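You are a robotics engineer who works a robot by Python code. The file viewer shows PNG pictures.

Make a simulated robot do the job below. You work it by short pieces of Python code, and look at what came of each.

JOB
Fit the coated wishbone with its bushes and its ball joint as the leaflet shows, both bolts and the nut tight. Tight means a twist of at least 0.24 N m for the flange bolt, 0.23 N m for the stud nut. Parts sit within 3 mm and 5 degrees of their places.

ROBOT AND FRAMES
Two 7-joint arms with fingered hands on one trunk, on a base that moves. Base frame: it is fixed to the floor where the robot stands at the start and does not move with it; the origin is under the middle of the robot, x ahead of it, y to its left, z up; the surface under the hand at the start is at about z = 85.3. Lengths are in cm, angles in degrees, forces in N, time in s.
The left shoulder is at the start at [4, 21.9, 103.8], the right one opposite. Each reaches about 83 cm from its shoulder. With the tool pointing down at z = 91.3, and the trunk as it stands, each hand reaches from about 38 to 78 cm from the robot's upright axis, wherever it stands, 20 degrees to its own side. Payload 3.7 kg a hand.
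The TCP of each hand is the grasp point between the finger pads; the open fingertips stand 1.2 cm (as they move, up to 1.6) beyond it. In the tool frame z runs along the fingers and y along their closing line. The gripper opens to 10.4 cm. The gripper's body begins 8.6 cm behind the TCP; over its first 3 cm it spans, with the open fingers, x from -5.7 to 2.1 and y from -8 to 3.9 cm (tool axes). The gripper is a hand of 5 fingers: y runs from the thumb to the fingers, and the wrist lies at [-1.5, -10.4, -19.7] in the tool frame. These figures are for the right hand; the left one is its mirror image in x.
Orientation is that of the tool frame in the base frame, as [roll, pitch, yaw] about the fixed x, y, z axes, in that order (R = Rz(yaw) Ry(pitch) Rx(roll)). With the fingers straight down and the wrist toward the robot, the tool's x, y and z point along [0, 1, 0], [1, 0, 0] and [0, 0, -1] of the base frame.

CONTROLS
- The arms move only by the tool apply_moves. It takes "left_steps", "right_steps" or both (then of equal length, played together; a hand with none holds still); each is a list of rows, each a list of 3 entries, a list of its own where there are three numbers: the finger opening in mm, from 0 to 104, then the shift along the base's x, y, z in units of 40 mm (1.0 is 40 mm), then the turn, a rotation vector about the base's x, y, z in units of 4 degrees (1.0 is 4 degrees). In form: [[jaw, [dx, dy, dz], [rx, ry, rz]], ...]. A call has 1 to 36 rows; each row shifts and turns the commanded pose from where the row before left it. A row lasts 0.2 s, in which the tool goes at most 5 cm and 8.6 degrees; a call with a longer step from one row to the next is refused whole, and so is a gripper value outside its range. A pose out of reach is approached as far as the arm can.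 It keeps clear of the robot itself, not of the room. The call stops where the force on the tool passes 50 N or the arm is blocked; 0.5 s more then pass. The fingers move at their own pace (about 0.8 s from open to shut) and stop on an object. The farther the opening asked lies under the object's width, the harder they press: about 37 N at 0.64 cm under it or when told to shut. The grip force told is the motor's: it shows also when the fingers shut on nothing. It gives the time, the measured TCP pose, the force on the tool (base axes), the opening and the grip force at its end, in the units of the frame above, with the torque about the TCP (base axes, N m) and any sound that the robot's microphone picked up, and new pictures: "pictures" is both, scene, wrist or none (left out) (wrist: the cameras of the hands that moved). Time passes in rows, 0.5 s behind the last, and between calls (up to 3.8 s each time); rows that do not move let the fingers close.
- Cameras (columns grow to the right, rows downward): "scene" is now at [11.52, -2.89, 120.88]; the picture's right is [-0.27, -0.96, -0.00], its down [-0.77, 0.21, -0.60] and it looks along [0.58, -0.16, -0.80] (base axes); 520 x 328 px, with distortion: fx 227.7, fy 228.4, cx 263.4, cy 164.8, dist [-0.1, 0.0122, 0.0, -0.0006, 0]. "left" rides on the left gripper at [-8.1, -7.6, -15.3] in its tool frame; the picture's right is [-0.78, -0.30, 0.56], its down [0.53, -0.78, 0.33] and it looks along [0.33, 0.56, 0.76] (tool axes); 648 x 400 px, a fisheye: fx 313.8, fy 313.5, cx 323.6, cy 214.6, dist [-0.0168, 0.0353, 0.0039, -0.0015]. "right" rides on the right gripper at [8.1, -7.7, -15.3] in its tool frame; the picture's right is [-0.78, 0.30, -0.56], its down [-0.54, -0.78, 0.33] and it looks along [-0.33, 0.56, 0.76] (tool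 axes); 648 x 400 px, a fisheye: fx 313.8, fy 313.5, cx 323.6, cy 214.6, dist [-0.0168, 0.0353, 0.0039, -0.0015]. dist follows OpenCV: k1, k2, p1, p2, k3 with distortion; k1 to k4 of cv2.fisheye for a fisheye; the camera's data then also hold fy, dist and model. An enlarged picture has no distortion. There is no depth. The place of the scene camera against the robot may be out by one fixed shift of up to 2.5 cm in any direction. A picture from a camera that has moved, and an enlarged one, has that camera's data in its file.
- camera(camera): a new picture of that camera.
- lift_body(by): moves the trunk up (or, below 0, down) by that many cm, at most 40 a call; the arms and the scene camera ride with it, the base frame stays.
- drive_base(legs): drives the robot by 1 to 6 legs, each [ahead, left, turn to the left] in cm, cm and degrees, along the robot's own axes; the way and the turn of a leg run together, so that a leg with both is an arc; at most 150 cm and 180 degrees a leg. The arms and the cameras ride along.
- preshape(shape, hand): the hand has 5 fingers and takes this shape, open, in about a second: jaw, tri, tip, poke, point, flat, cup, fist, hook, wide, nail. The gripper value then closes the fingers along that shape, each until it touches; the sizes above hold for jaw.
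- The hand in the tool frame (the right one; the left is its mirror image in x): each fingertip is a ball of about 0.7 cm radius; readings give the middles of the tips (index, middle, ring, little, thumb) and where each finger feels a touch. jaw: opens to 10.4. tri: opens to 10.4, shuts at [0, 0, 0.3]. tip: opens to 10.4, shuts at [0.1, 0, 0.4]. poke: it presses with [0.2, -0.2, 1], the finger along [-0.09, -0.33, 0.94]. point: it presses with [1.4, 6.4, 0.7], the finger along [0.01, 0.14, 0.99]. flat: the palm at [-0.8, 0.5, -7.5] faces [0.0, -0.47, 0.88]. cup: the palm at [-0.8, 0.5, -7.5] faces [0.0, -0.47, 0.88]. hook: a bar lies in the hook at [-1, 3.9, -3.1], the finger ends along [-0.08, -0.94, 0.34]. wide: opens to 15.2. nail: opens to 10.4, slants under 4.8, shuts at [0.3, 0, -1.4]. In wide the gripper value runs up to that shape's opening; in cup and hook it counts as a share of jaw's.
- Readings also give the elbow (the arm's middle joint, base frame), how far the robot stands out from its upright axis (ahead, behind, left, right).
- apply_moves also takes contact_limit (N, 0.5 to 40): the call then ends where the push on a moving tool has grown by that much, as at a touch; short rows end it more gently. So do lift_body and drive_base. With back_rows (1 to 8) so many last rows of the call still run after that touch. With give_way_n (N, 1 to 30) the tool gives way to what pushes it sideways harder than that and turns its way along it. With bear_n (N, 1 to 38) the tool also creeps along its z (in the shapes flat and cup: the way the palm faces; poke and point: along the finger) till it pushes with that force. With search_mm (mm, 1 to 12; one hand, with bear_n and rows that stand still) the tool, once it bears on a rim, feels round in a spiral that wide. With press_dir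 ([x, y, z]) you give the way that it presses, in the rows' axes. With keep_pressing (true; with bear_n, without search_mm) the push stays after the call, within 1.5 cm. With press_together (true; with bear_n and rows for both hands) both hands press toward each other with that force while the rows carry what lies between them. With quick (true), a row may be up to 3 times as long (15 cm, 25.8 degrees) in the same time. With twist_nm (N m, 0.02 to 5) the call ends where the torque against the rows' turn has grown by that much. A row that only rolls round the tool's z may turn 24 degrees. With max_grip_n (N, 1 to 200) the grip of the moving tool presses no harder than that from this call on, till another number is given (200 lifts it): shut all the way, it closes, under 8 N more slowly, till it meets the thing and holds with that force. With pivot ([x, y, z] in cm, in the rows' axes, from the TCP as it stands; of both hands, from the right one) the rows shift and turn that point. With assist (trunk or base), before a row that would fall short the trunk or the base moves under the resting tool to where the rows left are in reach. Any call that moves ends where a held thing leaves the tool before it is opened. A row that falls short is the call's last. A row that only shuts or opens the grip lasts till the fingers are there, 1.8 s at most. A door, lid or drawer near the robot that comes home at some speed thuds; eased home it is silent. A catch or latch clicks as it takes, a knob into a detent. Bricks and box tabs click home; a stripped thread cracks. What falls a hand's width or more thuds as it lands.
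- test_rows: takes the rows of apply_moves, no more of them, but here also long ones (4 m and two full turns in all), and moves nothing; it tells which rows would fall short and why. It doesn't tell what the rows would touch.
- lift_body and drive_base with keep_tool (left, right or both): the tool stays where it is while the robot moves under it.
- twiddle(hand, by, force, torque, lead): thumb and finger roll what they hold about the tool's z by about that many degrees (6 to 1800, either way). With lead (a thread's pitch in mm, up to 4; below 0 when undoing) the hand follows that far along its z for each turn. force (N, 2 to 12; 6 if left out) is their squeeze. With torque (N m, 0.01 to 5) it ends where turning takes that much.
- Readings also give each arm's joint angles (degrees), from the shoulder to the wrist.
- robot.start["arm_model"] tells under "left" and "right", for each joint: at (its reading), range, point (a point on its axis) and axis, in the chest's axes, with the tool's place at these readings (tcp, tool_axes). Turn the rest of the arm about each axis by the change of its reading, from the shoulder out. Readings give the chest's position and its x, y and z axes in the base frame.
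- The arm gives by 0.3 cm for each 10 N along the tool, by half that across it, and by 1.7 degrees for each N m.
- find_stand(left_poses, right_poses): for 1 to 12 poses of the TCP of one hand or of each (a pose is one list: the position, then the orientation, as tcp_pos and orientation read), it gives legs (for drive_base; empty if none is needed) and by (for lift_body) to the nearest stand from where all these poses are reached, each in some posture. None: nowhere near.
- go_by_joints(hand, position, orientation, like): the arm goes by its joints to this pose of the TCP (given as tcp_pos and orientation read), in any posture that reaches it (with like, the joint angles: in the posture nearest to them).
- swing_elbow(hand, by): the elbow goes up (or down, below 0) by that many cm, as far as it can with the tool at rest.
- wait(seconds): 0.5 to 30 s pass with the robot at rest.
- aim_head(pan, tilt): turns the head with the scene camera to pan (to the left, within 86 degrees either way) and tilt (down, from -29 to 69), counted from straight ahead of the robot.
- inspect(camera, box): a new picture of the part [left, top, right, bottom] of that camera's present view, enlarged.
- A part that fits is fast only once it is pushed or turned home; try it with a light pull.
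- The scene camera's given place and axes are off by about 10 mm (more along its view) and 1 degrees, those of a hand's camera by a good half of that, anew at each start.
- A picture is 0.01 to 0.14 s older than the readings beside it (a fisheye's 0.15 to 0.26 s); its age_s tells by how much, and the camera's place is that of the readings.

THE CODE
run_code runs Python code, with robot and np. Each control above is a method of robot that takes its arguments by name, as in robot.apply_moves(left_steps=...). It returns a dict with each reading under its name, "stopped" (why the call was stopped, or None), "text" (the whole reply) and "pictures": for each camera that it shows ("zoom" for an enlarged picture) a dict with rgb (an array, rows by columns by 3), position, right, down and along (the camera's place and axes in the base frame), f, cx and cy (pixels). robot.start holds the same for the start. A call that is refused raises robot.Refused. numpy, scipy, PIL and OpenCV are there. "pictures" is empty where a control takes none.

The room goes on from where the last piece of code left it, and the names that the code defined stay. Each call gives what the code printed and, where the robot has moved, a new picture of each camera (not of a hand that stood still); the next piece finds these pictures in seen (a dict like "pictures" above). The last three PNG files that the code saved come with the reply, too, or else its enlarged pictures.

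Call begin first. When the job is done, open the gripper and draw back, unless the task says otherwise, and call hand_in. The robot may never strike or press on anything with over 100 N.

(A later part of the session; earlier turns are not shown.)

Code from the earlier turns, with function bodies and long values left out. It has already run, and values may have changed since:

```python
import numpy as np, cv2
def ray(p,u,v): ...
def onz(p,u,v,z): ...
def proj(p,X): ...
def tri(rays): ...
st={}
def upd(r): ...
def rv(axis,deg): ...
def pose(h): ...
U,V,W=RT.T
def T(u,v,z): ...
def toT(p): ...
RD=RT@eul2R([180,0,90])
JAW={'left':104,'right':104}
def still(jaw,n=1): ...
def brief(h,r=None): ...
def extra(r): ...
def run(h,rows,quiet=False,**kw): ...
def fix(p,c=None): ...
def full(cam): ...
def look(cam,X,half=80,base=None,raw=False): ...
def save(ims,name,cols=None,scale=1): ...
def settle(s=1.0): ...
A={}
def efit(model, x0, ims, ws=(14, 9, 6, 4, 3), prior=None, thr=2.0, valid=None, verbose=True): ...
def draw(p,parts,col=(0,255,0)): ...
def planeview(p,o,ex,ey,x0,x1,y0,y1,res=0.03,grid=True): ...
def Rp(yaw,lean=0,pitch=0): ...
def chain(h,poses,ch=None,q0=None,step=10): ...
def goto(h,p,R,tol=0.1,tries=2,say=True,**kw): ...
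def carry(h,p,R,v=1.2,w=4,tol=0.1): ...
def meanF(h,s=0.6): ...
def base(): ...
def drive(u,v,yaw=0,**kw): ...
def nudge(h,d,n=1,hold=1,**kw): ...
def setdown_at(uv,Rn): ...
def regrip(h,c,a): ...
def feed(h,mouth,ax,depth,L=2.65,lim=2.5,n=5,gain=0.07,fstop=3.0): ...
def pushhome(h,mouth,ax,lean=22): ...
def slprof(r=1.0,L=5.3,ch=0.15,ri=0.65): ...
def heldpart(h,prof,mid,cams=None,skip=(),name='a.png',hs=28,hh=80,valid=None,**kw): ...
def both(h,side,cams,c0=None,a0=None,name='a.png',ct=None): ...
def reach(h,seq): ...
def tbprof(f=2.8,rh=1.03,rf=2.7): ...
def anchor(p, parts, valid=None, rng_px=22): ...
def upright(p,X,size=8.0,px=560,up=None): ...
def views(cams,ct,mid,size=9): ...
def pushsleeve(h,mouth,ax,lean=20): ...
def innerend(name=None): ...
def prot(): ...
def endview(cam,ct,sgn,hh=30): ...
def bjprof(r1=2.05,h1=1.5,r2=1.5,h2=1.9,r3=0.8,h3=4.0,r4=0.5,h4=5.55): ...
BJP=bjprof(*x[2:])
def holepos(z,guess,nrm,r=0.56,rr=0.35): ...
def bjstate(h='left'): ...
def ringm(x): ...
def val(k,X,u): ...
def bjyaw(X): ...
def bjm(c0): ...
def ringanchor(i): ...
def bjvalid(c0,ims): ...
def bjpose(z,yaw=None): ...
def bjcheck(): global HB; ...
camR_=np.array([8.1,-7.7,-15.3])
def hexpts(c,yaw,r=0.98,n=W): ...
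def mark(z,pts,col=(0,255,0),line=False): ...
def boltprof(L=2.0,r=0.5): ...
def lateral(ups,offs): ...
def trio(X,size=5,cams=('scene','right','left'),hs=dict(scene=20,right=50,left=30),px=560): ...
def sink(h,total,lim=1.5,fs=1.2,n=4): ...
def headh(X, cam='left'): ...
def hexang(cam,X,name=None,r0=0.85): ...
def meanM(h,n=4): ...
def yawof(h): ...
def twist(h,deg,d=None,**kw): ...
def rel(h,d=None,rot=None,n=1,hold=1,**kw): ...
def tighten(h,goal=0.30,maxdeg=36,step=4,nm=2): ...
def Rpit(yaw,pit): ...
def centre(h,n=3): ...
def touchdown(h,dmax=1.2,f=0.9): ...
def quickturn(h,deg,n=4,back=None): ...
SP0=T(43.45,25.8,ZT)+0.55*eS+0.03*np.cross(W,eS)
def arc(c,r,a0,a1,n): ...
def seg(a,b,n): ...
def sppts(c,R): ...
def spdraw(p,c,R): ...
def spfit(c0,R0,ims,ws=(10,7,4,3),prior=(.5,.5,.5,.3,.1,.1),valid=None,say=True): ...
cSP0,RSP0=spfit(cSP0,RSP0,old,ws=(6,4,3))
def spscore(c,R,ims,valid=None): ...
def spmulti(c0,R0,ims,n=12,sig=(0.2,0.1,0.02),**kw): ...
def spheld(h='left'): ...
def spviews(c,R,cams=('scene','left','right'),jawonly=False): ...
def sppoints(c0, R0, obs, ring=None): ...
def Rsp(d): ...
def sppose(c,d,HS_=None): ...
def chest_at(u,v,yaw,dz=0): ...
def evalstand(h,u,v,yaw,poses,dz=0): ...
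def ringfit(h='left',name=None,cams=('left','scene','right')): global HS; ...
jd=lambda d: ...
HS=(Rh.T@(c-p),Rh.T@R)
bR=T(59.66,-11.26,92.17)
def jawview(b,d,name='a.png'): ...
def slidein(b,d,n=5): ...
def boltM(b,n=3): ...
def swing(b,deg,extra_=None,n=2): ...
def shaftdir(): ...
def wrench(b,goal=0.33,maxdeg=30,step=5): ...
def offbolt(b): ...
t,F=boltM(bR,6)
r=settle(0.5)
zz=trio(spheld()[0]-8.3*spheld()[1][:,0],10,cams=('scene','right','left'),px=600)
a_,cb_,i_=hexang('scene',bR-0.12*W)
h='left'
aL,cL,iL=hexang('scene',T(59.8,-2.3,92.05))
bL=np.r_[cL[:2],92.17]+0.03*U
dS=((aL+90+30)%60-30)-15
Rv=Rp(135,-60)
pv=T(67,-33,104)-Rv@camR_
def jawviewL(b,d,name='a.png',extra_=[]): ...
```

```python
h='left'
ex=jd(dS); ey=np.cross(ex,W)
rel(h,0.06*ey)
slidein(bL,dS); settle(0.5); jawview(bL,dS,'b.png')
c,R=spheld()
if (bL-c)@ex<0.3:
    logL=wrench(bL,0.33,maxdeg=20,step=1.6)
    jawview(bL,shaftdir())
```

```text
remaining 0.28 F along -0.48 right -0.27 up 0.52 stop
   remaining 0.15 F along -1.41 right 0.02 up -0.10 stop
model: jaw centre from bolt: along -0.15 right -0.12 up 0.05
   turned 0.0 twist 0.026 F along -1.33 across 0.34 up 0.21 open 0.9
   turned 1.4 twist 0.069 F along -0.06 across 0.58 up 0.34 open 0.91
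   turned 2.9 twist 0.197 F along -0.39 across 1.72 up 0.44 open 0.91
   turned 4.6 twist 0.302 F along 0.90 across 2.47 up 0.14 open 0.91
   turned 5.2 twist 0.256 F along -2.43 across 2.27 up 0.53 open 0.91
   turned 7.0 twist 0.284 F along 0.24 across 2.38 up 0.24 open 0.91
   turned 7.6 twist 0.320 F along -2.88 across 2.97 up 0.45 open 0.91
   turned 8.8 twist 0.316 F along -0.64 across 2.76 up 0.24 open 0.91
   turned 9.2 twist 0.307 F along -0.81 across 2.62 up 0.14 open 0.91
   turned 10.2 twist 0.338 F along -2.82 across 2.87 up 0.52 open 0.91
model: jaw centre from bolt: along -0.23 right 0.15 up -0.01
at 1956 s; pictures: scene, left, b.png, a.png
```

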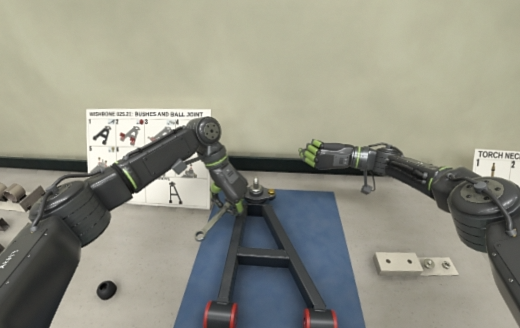

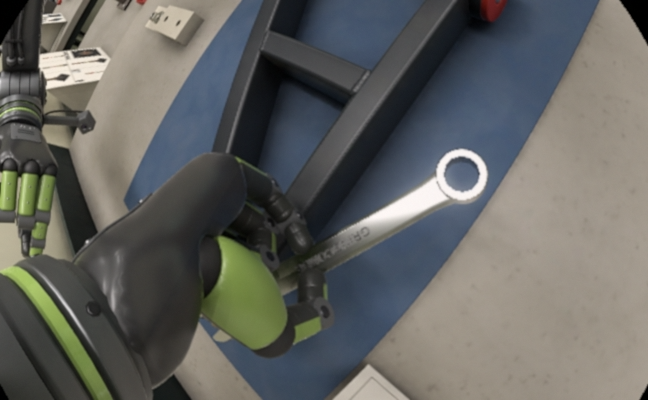

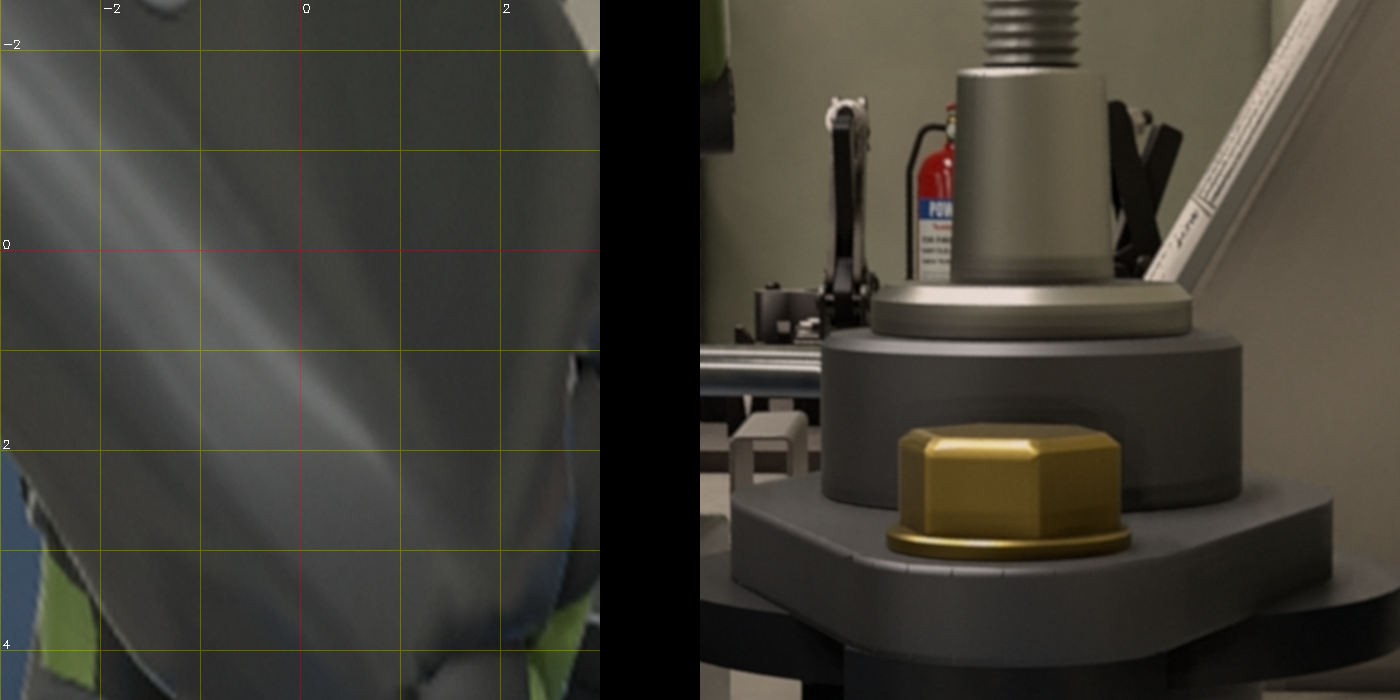

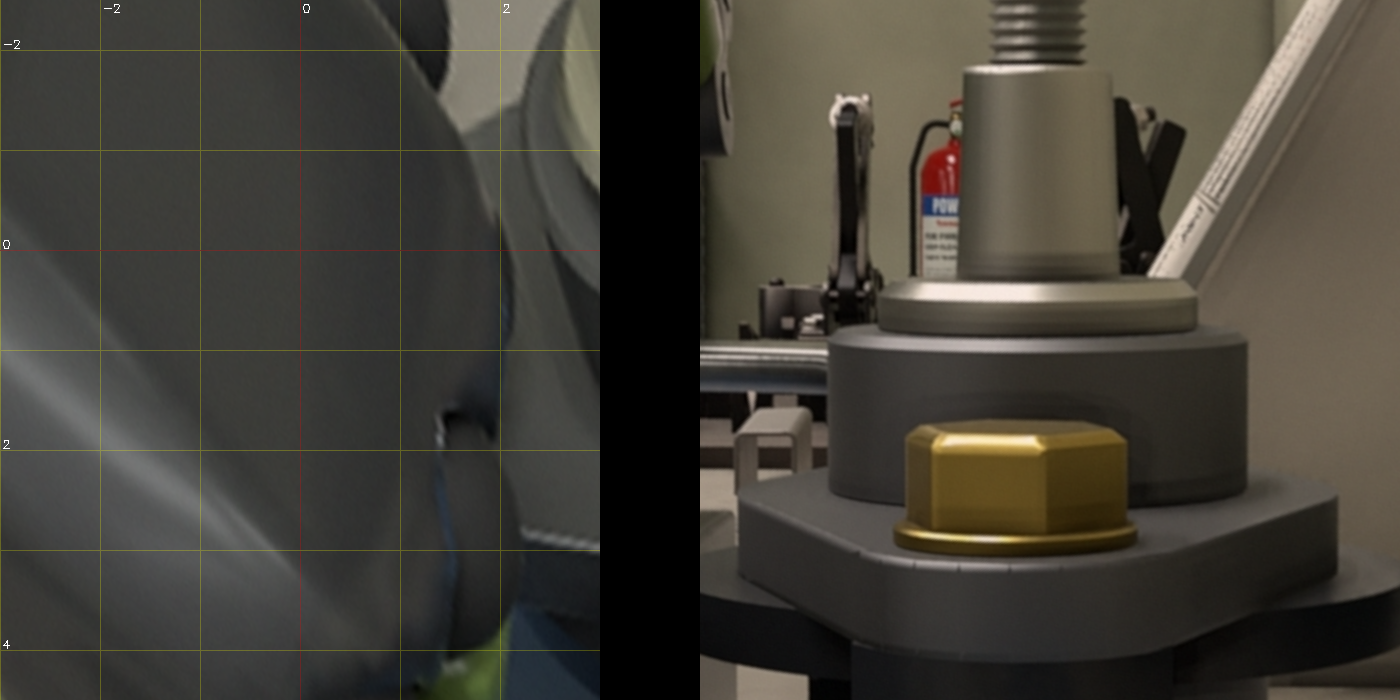

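```python
h='left'
for k in range(4):
    swing(bL,1.2,n=2); t,F=boltM(bL,4); print('shaft %.1f twist %.3f'%(shaftdir(),t),toT(F))
offbolt(bL)
carry(h,*sppose(T(52,-4,95),15),v=1.2,w=4,tol=1)
carry(h,*sppose(T(46,6,95),70),v=1.5,w=5,tol=1); settle(0.7)
aL,cL,iL=hexang('scene',T(59.8,-2.3,92.05)); print(aL,toT(cL))
aR,cRb,iR=hexang('scene',T(59.66,-11.26,92.05)); print(aR,toT(cRb))
save([iL,iR]+trio(T(59.7,-6.7,92),12,cams=('right',)),'a.png')
```

```text
shaft -26.6 twist 0.333 [-1.5  -2.45 -1.19]
shaft -27.7 twist 0.357 [-1.68 -2.57 -1.18]
shaft -29.0 twist 0.317 [-3.93 -1.09 -0.88]
shaft -30.2 twist 0.350 [-2.51 -2.41 -1.23]
   unload: twist 0.345
   unload: twist 0.014
   off None
left at [44.08 -6.12 93.96] err 0.21 cm 0.3 deg [ 76.  31. -74.  95.  84. -79. -11.] F [-0.64 -0.3  -0.7 ] 
left at [43.05 -1.75 93.81] err 0.06 cm 0.3 deg [ 75.  40. -74. 110.  65. -85.  50.] F [ 0.13  0.25 -1.5 ] 
3.0 [59.78 -2.32 92.05]
16.0 [ 59.7  -11.26  92.05]
at 1980 s; pictures: scene, left, a.png
```

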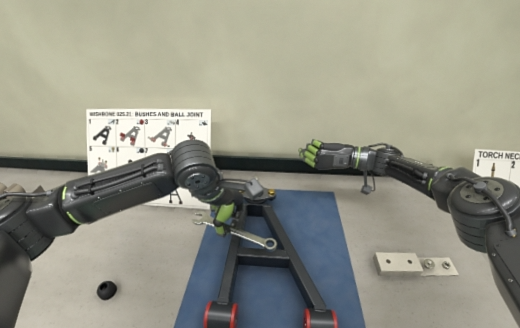

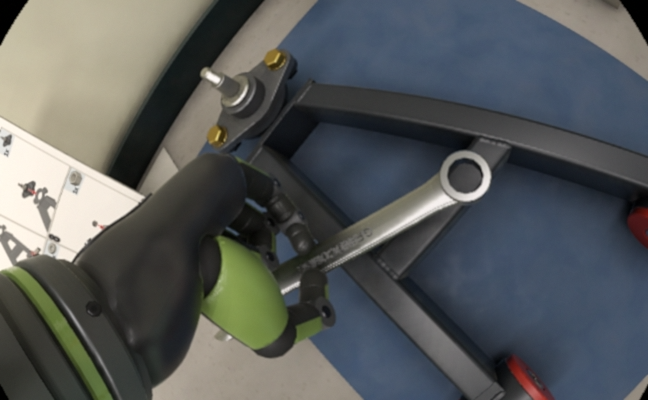

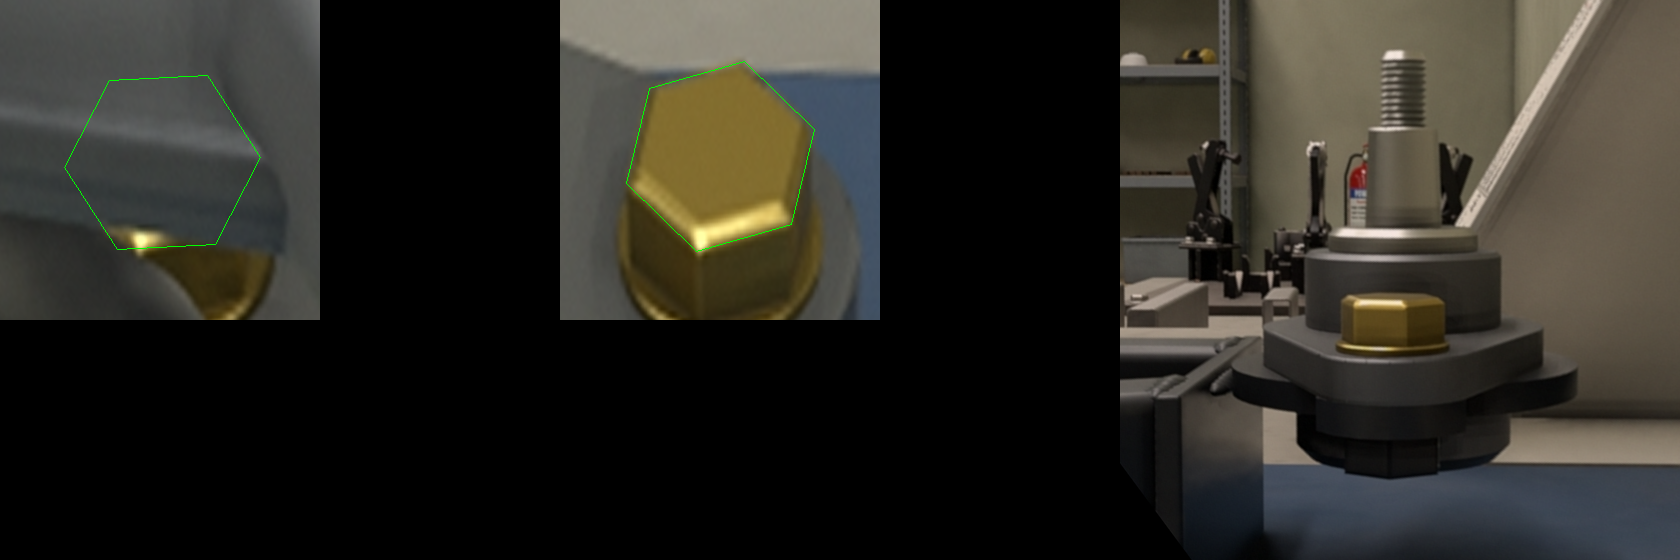

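```python
import inspect as _i
print(BJP, HS, toT(SP0) if len(SP0)==3 else SP0, JAW, base())
```

```text
[(0, 0), (np.float64(2.0926903004617263), 0), (np.float64(2.0926903004617263), np.float64(1.3874261062682243)), (np.float64(1.589935543706278), np.float64(1.3874261062682243)), (np.float64(1.589935543706278), np.float64(1.8360953516799987)), (np.float64(0.7515519674586629), np.float64(1.8360953516799987)), (np.float64(0.7515519674586629), np.float64(4.167205053791791)), (np.float64(0.49541704251760016), np.float64(4.167205053791791)), (np.float64(0.49541704251760016), np.float64(5.528671263603321)), (0, np.float64(5.528671263603321))] (array([ 8.31,  0.07, -1.39]), array([[ 1.  ,  0.04, -0.02],
       [ 0.03, -0.96, -0.27],
       [-0.03,  0.27, -0.96]])) [43.35 26.34 85.05] {'left': 0.0, 'right': 26.0} (array([ -2.82, -13.44]), -0.1999999999999993)
at 1980 s; pictures: none, as the robot has not moved
```

```python
Xs_=T(59.78,-6.8,93.5)
s=full('scene'); l=full('left'); rr=full('right')
save([s,l,rr],'a.png',cols=2)
ups=trio(Xs_,14,cams=('scene','right'),px=900)
save(ups,'b.png')
print(toT(pose('left')[0]),toT(pose('right')[0]),st['trunk travel left (down, up)'],st['chest position'])
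```

```text
[43.05 -1.77 93.82] [ 69.82 -21.54 100.52] [-41.0, 6.2] [-6.13, -11.98, 117.21]
at 1980 s; pictures: a.png, b.png
```

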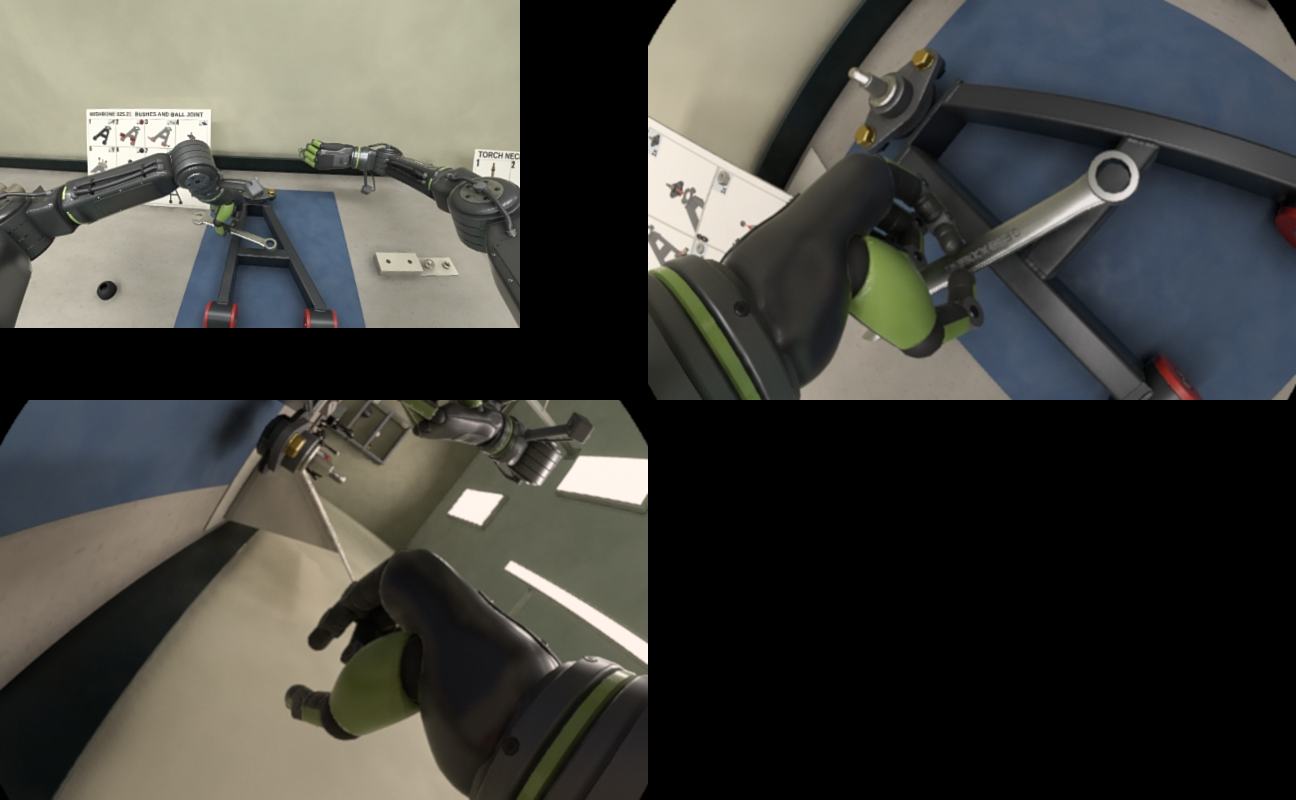

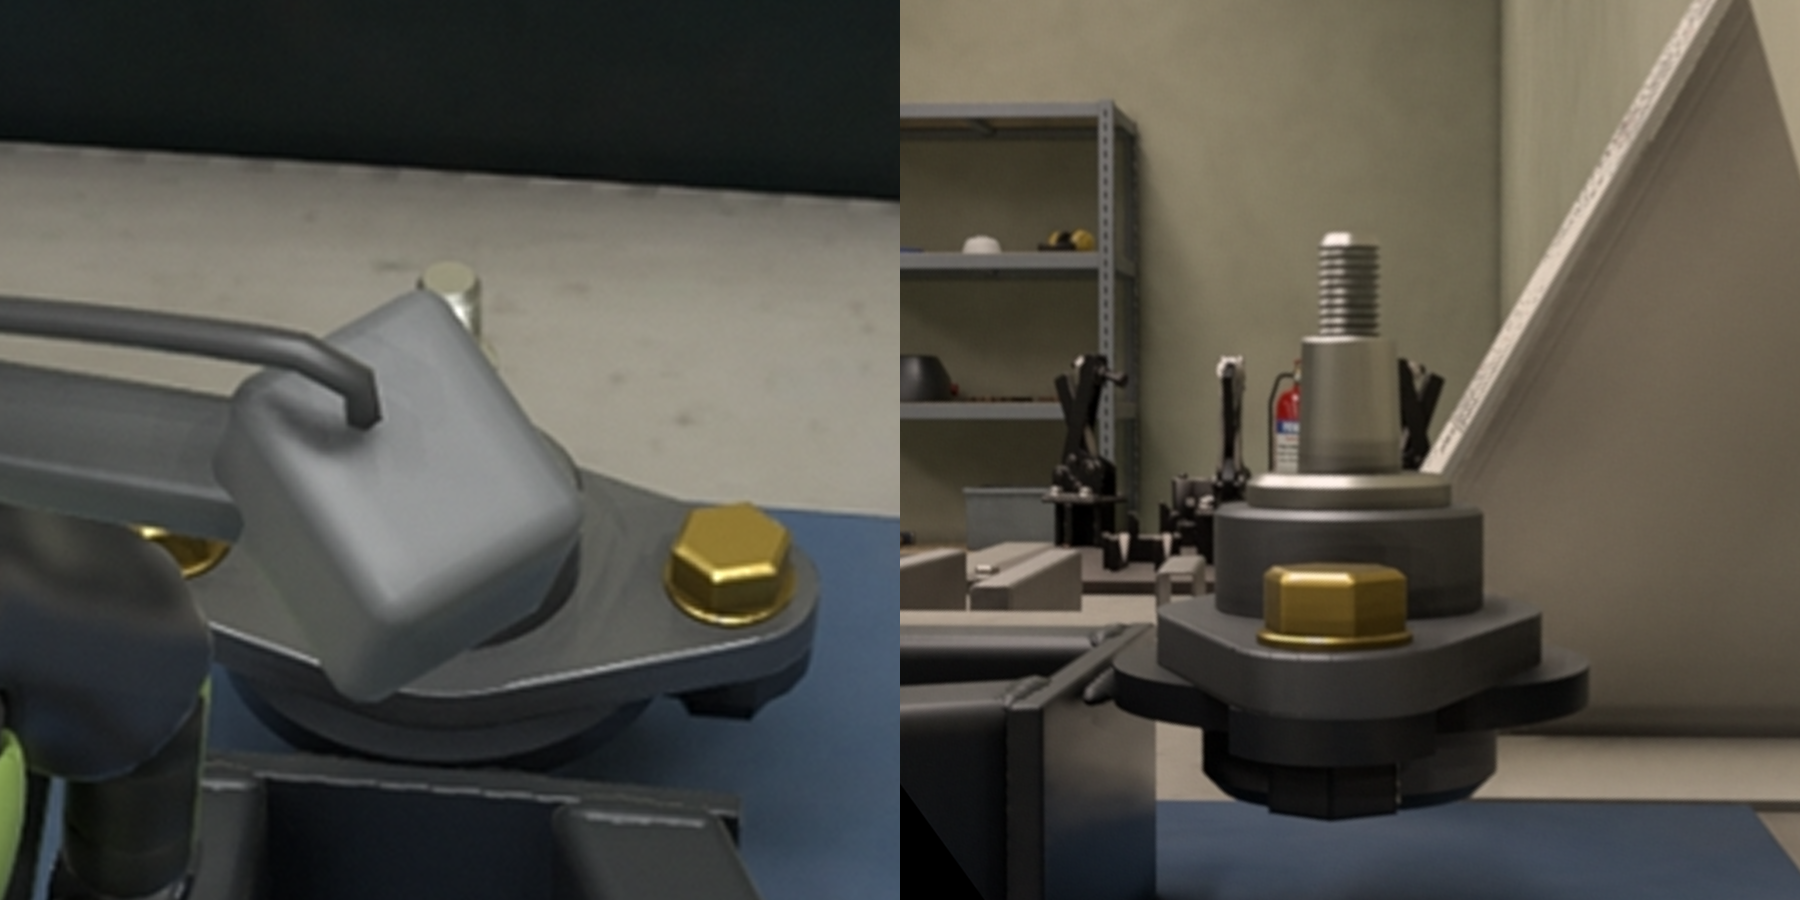

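```python
A['side_stud']=ups[1]
seq=[(T(66,-30,104),Rp(85,-70)),(T(62,-38,104),Rp(45,-30)),(T(60,-40,102),Rp(0,10)),(T(40,-48,104),RD)]
print(reach('right',seq))
if reach('right',seq):
    for p_,R_ in seq: goto('right',p_,R_,tries=0)
c,R=spheld(); print(toT(c),shaftdir())
rel('left',4*W,n=5); brief('left')
settle(0.7)
a_,cb_,i_=hexang('left',bL); print(a_,toT(cb_),toT(bL)); a2,c2,i2=hexang('scene',bR); print(a2,toT(c2))
save([i_,i2],'a.png',scale=1.5)
```

```text
every row is in reach
right fingertips at the last pose, as now bent (base frame): [[26.2, -58.3, 103.5], [23.7, -58.3, 108.6], [22.9, -59.9, 109.4], [22.4, -60.9, 110.1], [22.3, -57.1, 103.6]]
True
every row is in reach
right fingertips at the last pose, as now bent (base frame): [[26.2, -58.3, 103.5], [23.7, -58.3, 108.6], [22.9, -59.9, 109.4], [22.4, -60.9, 110.1], [22.3, -57.1, 103.6]]
right at [ 66.02 -30.18 103.79] err 0.28 cm 0.4 deg [ 84.  47. -91.  89.  48. -13. -39.] F [ 1.2  -0.16  1.1 ] 
right at [ 62.08 -37.91 104.02] err 0.12 cm 0.4 deg [ 89.  45. -80.  85.  64. -59. -10.] F [-0.28 -1.13 -0.1 ] 
right at [ 59.9  -40.02 102.11] err 0.15 cm 0.3 deg [ 82.  49. -72.  81.  71. -65.  35.] F [-0.74 -0.33 -0.1 ] 
right at [ 40.2 -48.  104.1] err 0.23 cm 0.5 deg [ 81.  84. -67. 124.  73. -74.  41.] F [ 0.93  0.7  -0.8 ] 
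[46.08  5.93 95.04] 69.95907410121477
left t 1991.5 T [43.08 -1.89 97.82] F [ 0.02 -0.41 -1.5 ] M [-0.02 -0.03  0.  ] open 0.81 grip 14.0 z [-0.26  0.07 -0.96] y [ 0.92 -0.3  -0.27] stop None
19.0 [59.81 -2.22 92.17] [59.89 -2.26 92.17]
18.0 [ 59.54 -11.26  92.17]
at 1992 s; pictures: scene, right, left, a.png
```

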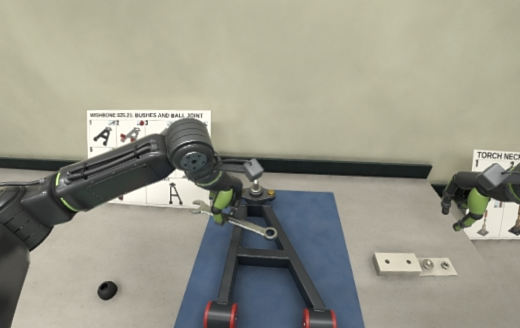

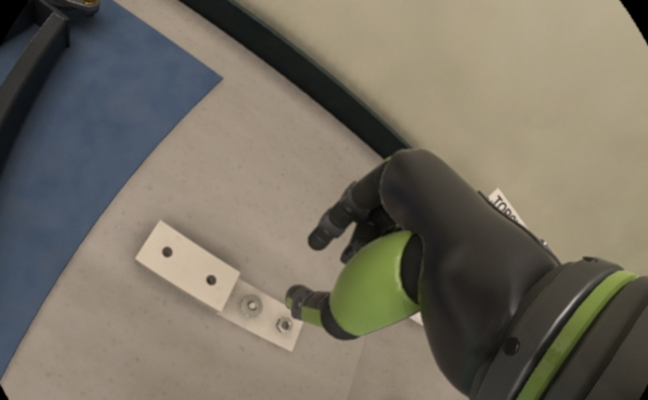

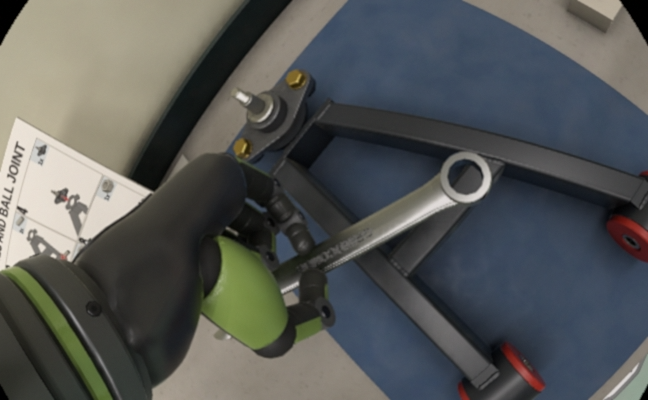

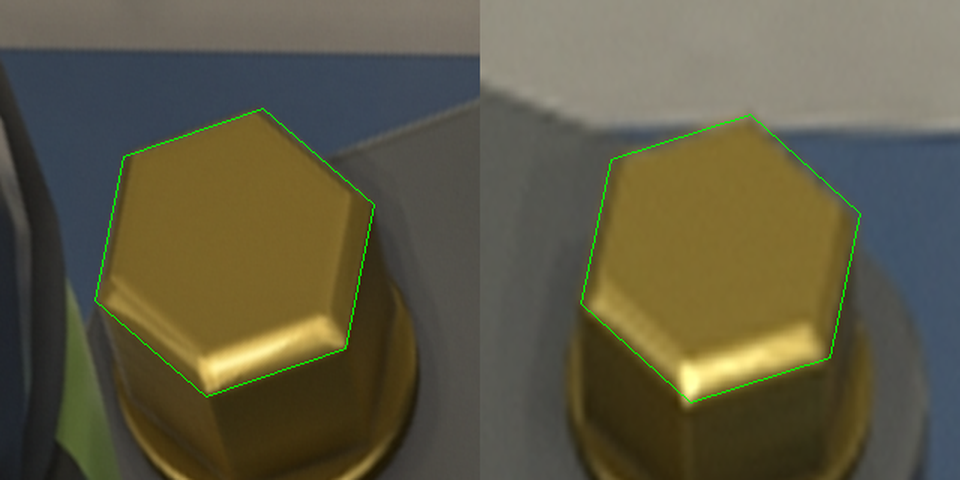

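```python
rel('left',3*W,n=3)
drive(-14,10)
upd(robot.aim_head(pan=20,tilt=42))
brief('left')
c,R=spheld(); print('jaw',toT(c),'home',toT(cSP0),'home x',toT(RSP0[:,0]),'home z',toT(RSP0[:,2]))
pH,RH=sppose(cSP0,97.4); print('level pose',toT(pH),toT(RH[:,2]),toT(RH[:,1]))
print(st['left_fingertips'],st.get('left_touch'))
```

```text
base (array([-13.84,  10.91]), 0.1999999999999993) None
   > left_touch: [[-0.32, 0.68, -1.17], -, -, -, [-0.13, -0.98, -0.69]]
left t 1996.8 T [ 31.89  22.34 100.65] F [-1.27 -0.28 -1.7 ] M [-0.   -0.02 -0.01] open 0.81 grip 13.9 z [-0.26  0.07 -0.96] y [ 0.92 -0.3  -0.27] stop None
jaw [ 34.83  30.14 101.84] home [42.08 34.81 85.78] home x [-0.12  0.99 -0.  ] home z [0.01 0.01 1.  ]
level pose [43.05 26.52 84.62] [-0.26 -0.06 -0.96] [ 0.95  0.16 -0.27]
[[-0.4, 1.17, -1.38], [0.87, -0.27, -5.79], [2.53, -0.55, -6.52], [3.68, -0.6, -7.04], [-0.28, -1.34, -1.41]] [[-0.31, 0.79, -1.22], None, None, None, [-0.06, -1.03, -0.67]]
at 1997 s; pictures: scene, right, left
```

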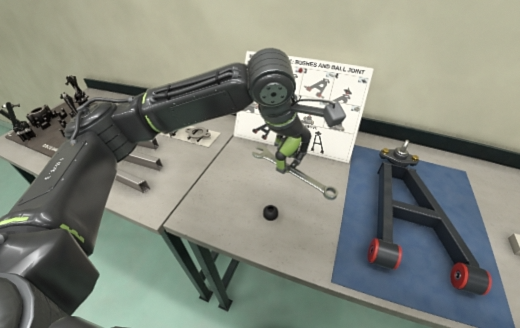

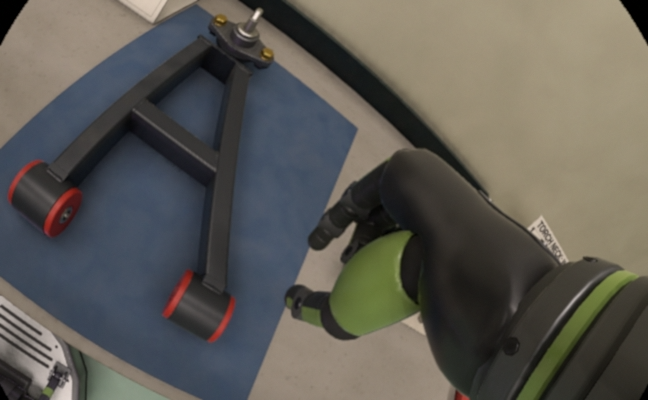

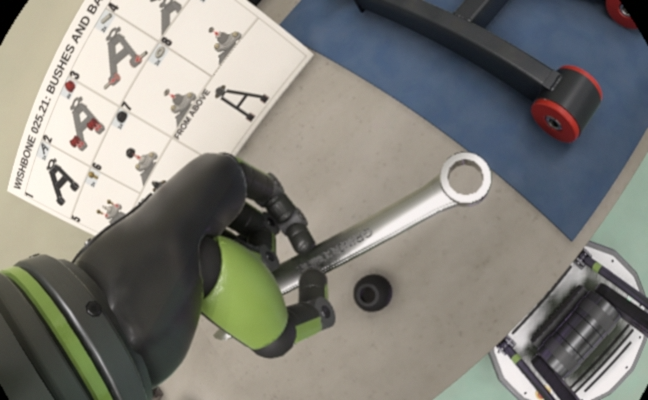

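```python
xs_=RSP0[:,0]
cands=[rv(xs_,a)@RH for a in (8,-8)]
Rput=max(cands,key=lambda R:-R[2,2]); print(toT(Rput[:,2]))
pput=pH+RH@np.array([0,0,-1.0])-Rput@np.array([0,0,-1.0])
print(toT(pput))
zl=robot.inspect(camera='left',box=[60,40,300,240])['pictures']['zoom']
carry('left',pput+10*W,Rput); carry('left',pput+1.8*W,Rput)
settle(0.7)
c,R=spheld(); v_=spviews(c,R,cams=('scene','left'))
save([zl],'b.png')
```

```text
[-0.13 -0.05 -0.99]
[43.19 26.53 84.59]
left at [43.1  26.61 94.45] err 0.18 cm 0.4 deg [ 76.  35. -73.  92.  53. -84.  62.] F [ 0.07  0.12 -1.  ] 
left at [43.1  26.55 86.46] err 0.11 cm 0.4 deg [ 69.  35. -77.  89.  47. -75.  66.] F [ 0.11 -0.7  -1.1 ]
at 2005 s; pictures: scene, left, b.png
```

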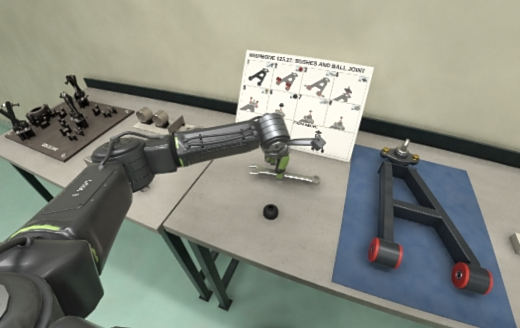

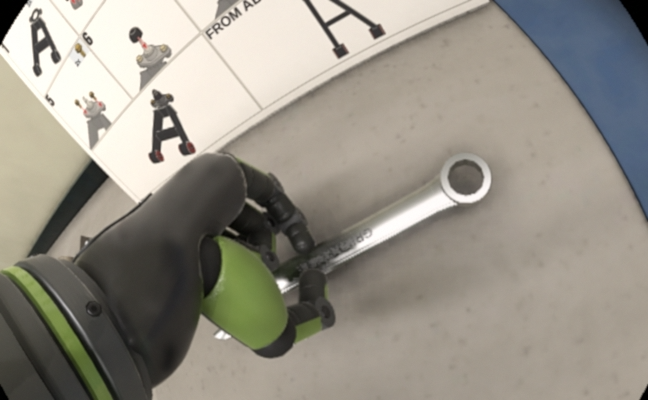

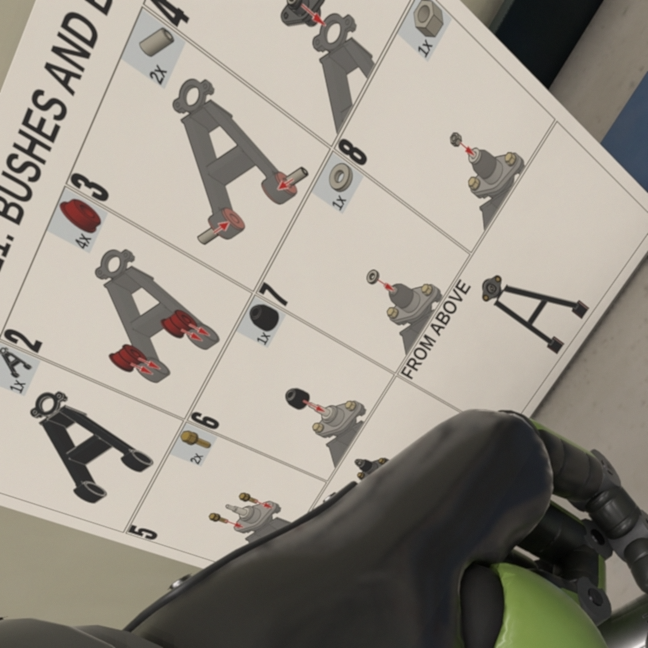

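```python
z1=robot.inspect(camera='left',box=[105,10,205,110])['pictures']['zoom']; z2=robot.inspect(camera='left',box=[120,75,220,175])['pictures']['zoom']
save([z1,z2],'b.png')
F,r=meanF('left'); print(toT(F))
r=nudge('left',-2.2*W,n=20,hold=0,contact_limit=1.8,quiet=True); print(r['stopped'])
F,r=meanF('left'); print(toT(pose('left')[0]),toT(F),r.get('left_touch'),st['left_fingertips'])
c,R=spheld(); ups=trio(pose('left')[0]+1.3*W,24,cams=('scene','left'),px=800); save(ups,'a.png')
```

```text
[-0.39  0.22 -1.13]
stopped in row 16 (left hand): the force on the tool changed by as much as was asked; the commanded pose now lies on the row's line, as far along as the tool got
[43.15 26.68 84.85] [-0.06 -0.14  0.16] [[-0.48, 0.67, -1.22], None, None, None, [-0.36, -1.02, -0.7]] [[-0.51, 1.17, -1.28], [0.87, -0.27, -5.79], [2.53, -0.55, -6.52], [3.68, -0.6, -7.04], [-0.35, -1.53, -1.36]]
at 2010 s; pictures: scene, left, b.png, a.png
```

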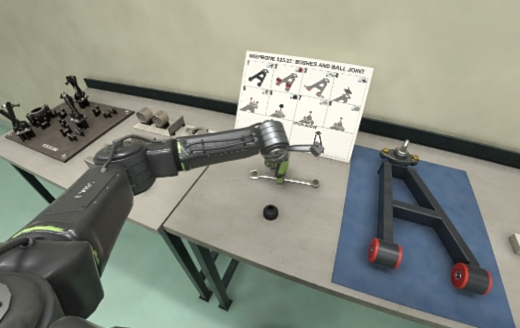

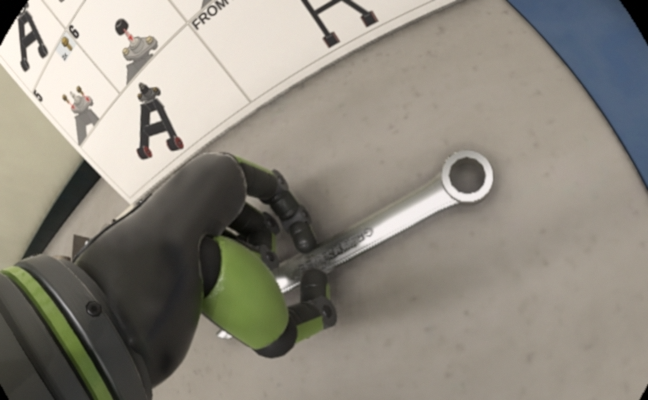

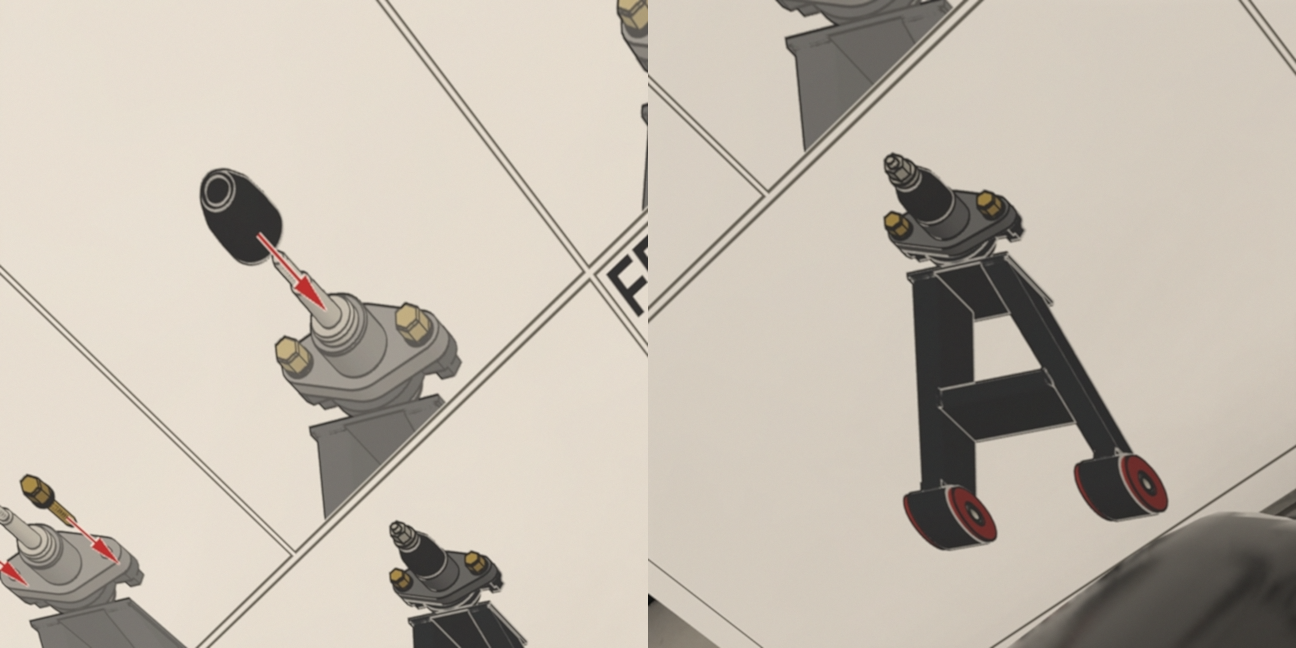

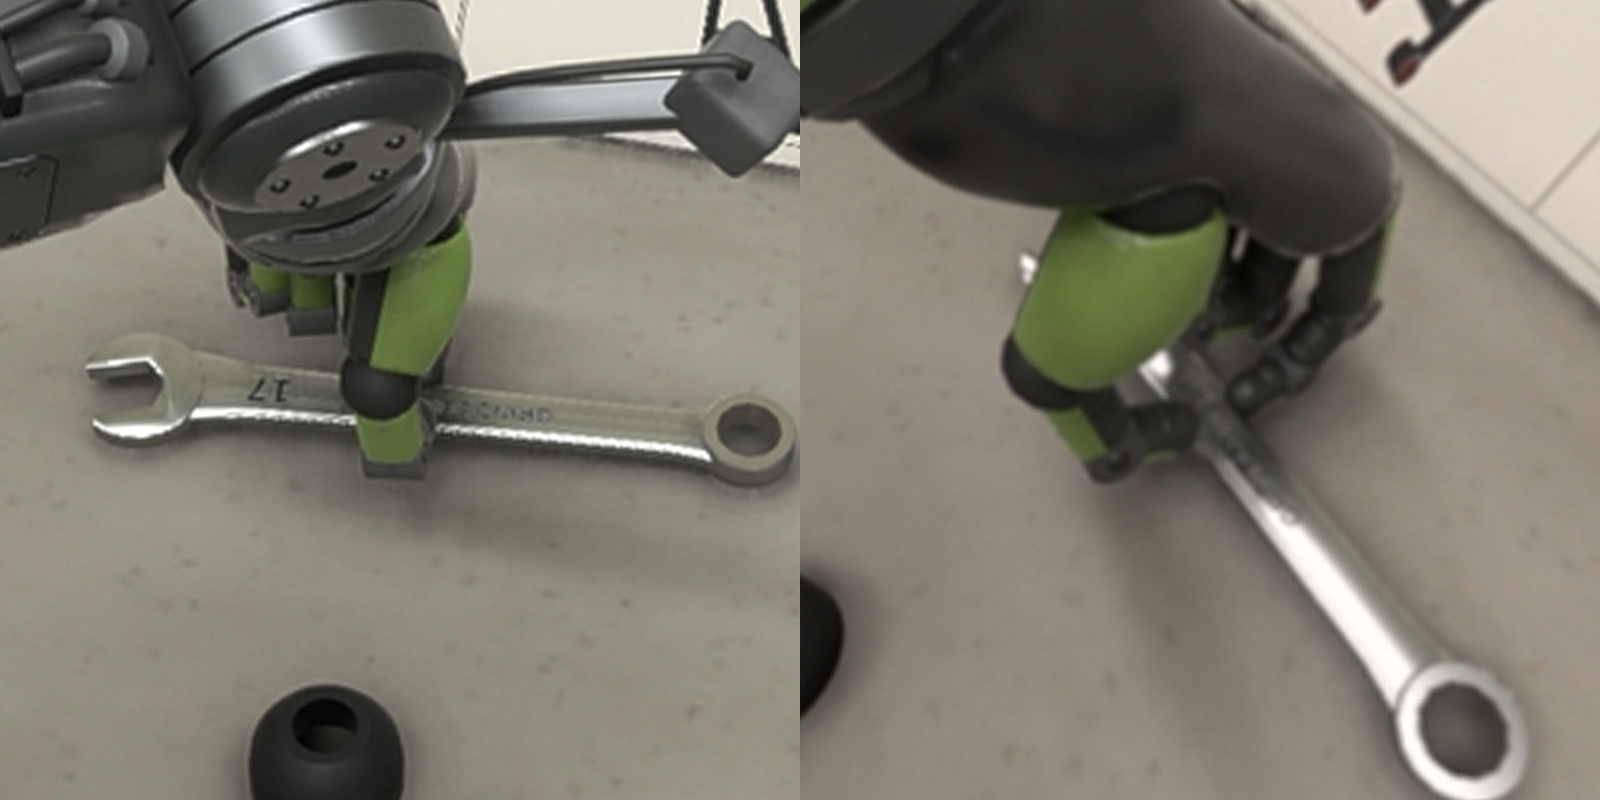

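```python
rel('left',-0.15*W); F,r=meanF('left'); print(toT(F))
r=run('left',still(0,2),max_grip_n=3,quiet=True); extra(r)
r=run('left',still(16,2)+still(22,1)+still(30,2),quiet=True); extra(r); F,r=meanF('left'); print(toT(F),st['left_fingertips'],r.get('left_touch'))
r=rel('left',1.6*W,n=5); extra(r); F,r=meanF('left'); print(toT(F),r.get('left_touch'))
rel('left',5*W,n=4)
goto('left',T(33,24,95),Rp(7))
settle(0.7)
Xb=T(32,21,86.2)
ups=trio(Xb,7,px=640); save(ups,'a.png')
```

```text
[-0.39  0.1   1.9 ]
   > left_mean force: [-0.51, -0.4, 0.23]
   > left_touch: [[-0.27, 0.8, -1.09], -, -, -, [0.04, -0.92, -0.71]]
   > right_mean force: [-0.04, -0.05, -0.04]
   > left joints allow a turn about the tool's z of: [110.0, -100.0]
   > left_mean force: [-0.16, 0.07, -0.15]
   > right_mean force: [0.09, -0.06, 0.05]
   > left joints allow a turn about the tool's z of: [110.0, -100.0]
[ 0.36 -0.02  0.19] [[-0.18, 2.22, -1.37], [0.9, -0.37, -4.68], [2.47, -0.7, -5.49], [3.78, -0.82, -6.23], [-0.14, -2.32, -1.55]] None
   > left joints allow a turn about the tool's z of: [110.0, -100.0]
[-0.04  0.18  0.  ] None
left at [32.92 24.06 95.09] err 0.13 cm 0.4 deg [ 73.  41. -76. 121.  43. -94.  80.] F [-0.4   0.61 -0.1 ]
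at 2021 s; pictures: scene, left, a.png
```

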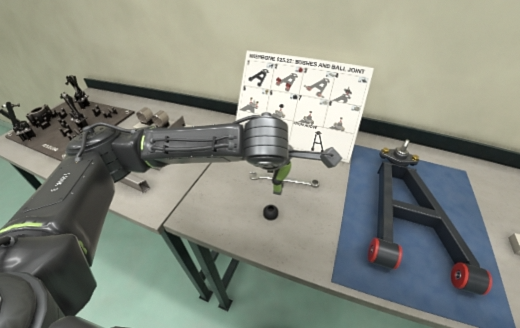

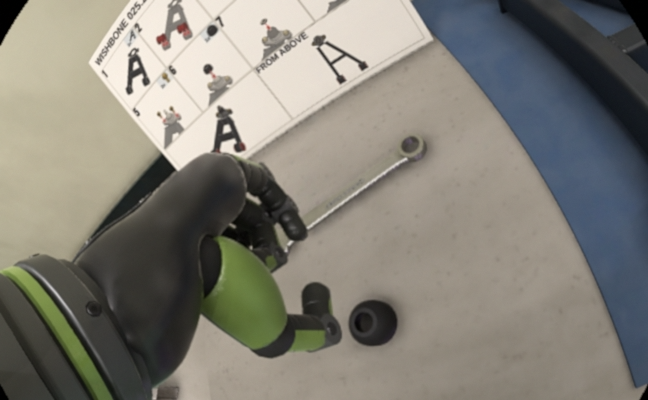

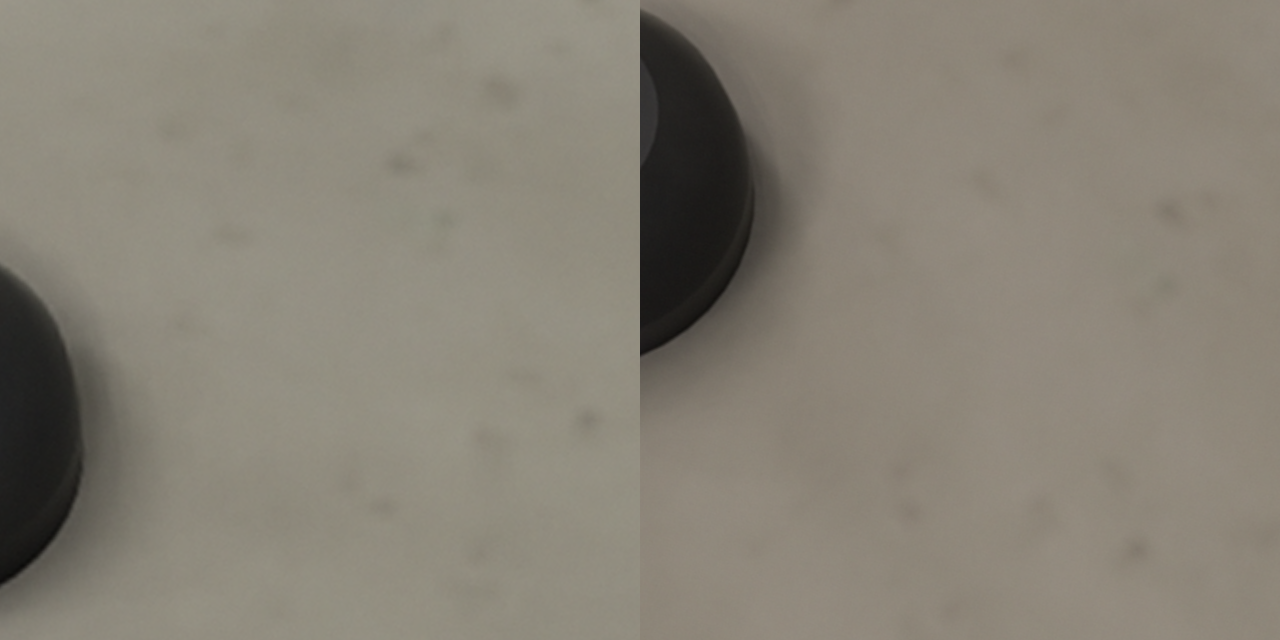

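```python
s=fix(full('scene')); l=fix(full('left'))
Xb,e=tri([ray(s,270,212),ray(l,373,323)]); print(toT(Xb),e)
ups=trio(Xb,7,px=700); save(ups,'a.png')
for u_ in ups: print(toT(u_['position']),toT(u_['along']))
print(toT(onz(l,412,147,85.9)))
```

```text
[30.14 25.51 85.73] [0.13065903670823065, 0.13065903670822945]
[ -3.04  15.19 135.71] [ 0.55  0.17 -0.82]
[ 25.84  14.55 110.59] [ 0.16  0.4  -0.9 ]
[44.18 16.41 85.9 ]
at 2021 s; pictures: a.png
```

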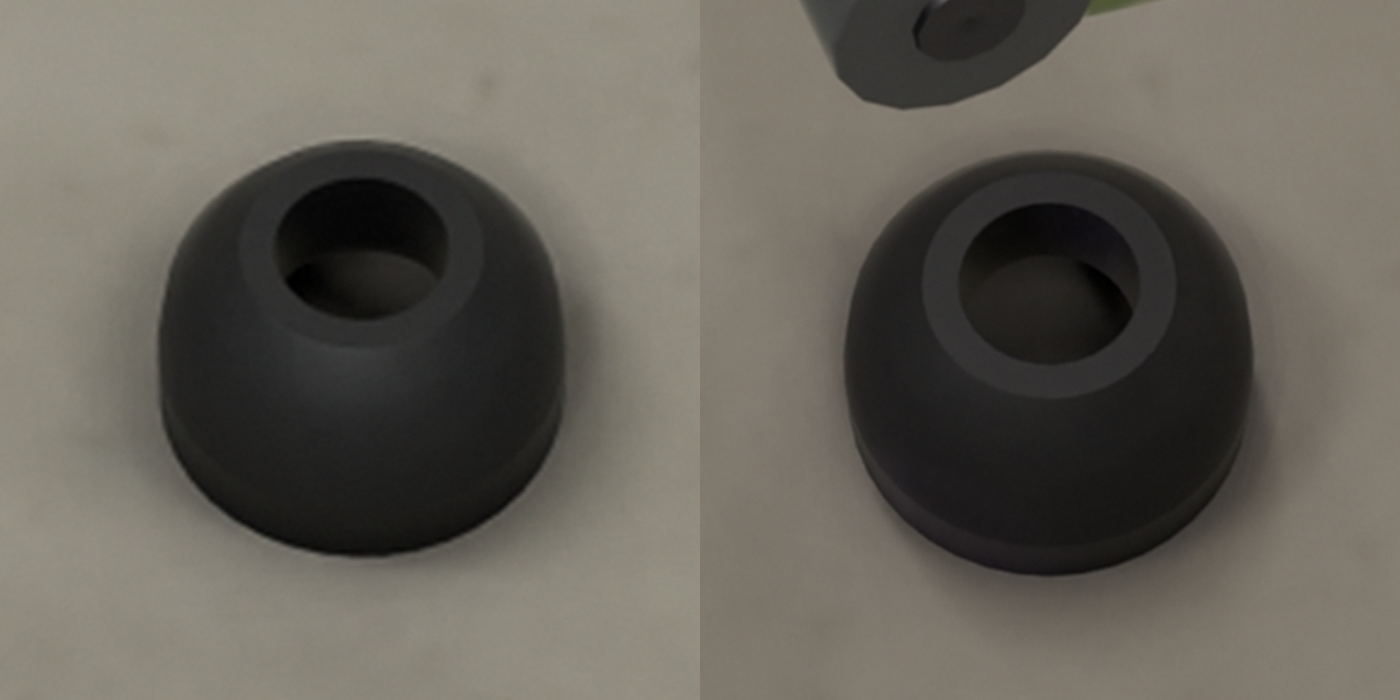

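```python
def bootprof(H=2.45,r0=2.02,h1=0.6,r2=1.93,r3=1.65,rt=1.22,ri=0.87): return [(r0,0),(r0,h1),(r2,1.25),(r3,1.85),(rt,H),(ri,H)]
Xb=T(30.2,25.45,86.2)
ims=[look('scene',Xb,20),look('left',Xb,42)]
m_=lambda x:[(T(x[0],x[1],x[2]),W,bootprof(*x[3:]),(2,3))]
x=efit(m_,np.array([30.2,25.45,85.05,2.45,2.02,0.6,1.93,1.65,1.22,0.87]),ims,ws=(22,14,9,5,3),prior=(1,1,0.3,0.3,0.2,0.2,0.2,0.2,0.2,0.1),thr=0.6)
save([draw(i,m_(x)) for i in ims],'a.png')
xBoot=x
for k in('l_boot','l_bj2'):
    try:
        p=A[k]; q=proj(p,T(x[0],x[1],86.2))[0]; print(k,q,p['rgb'].shape)
    except Exception as e: print(e)
save([mark(dict(A[k],rgb=A[k]['rgb'].copy()),[T(x[0],x[1],87.5)]) for k in('l_boot','l_bj2')],'b.png')
```

```text
fit [30.061, 25.354, 85.285, 2.311, 2.048, 0.001, 2.001, 1.729, 1.188, 0.849] n 447 med px 0.54
l_boot [ 97.36 559.83] (648, 648, 3)
l_bj2 [496.1  119.01] (648, 648, 3)
at 2021 s; pictures: a.png, b.png
```

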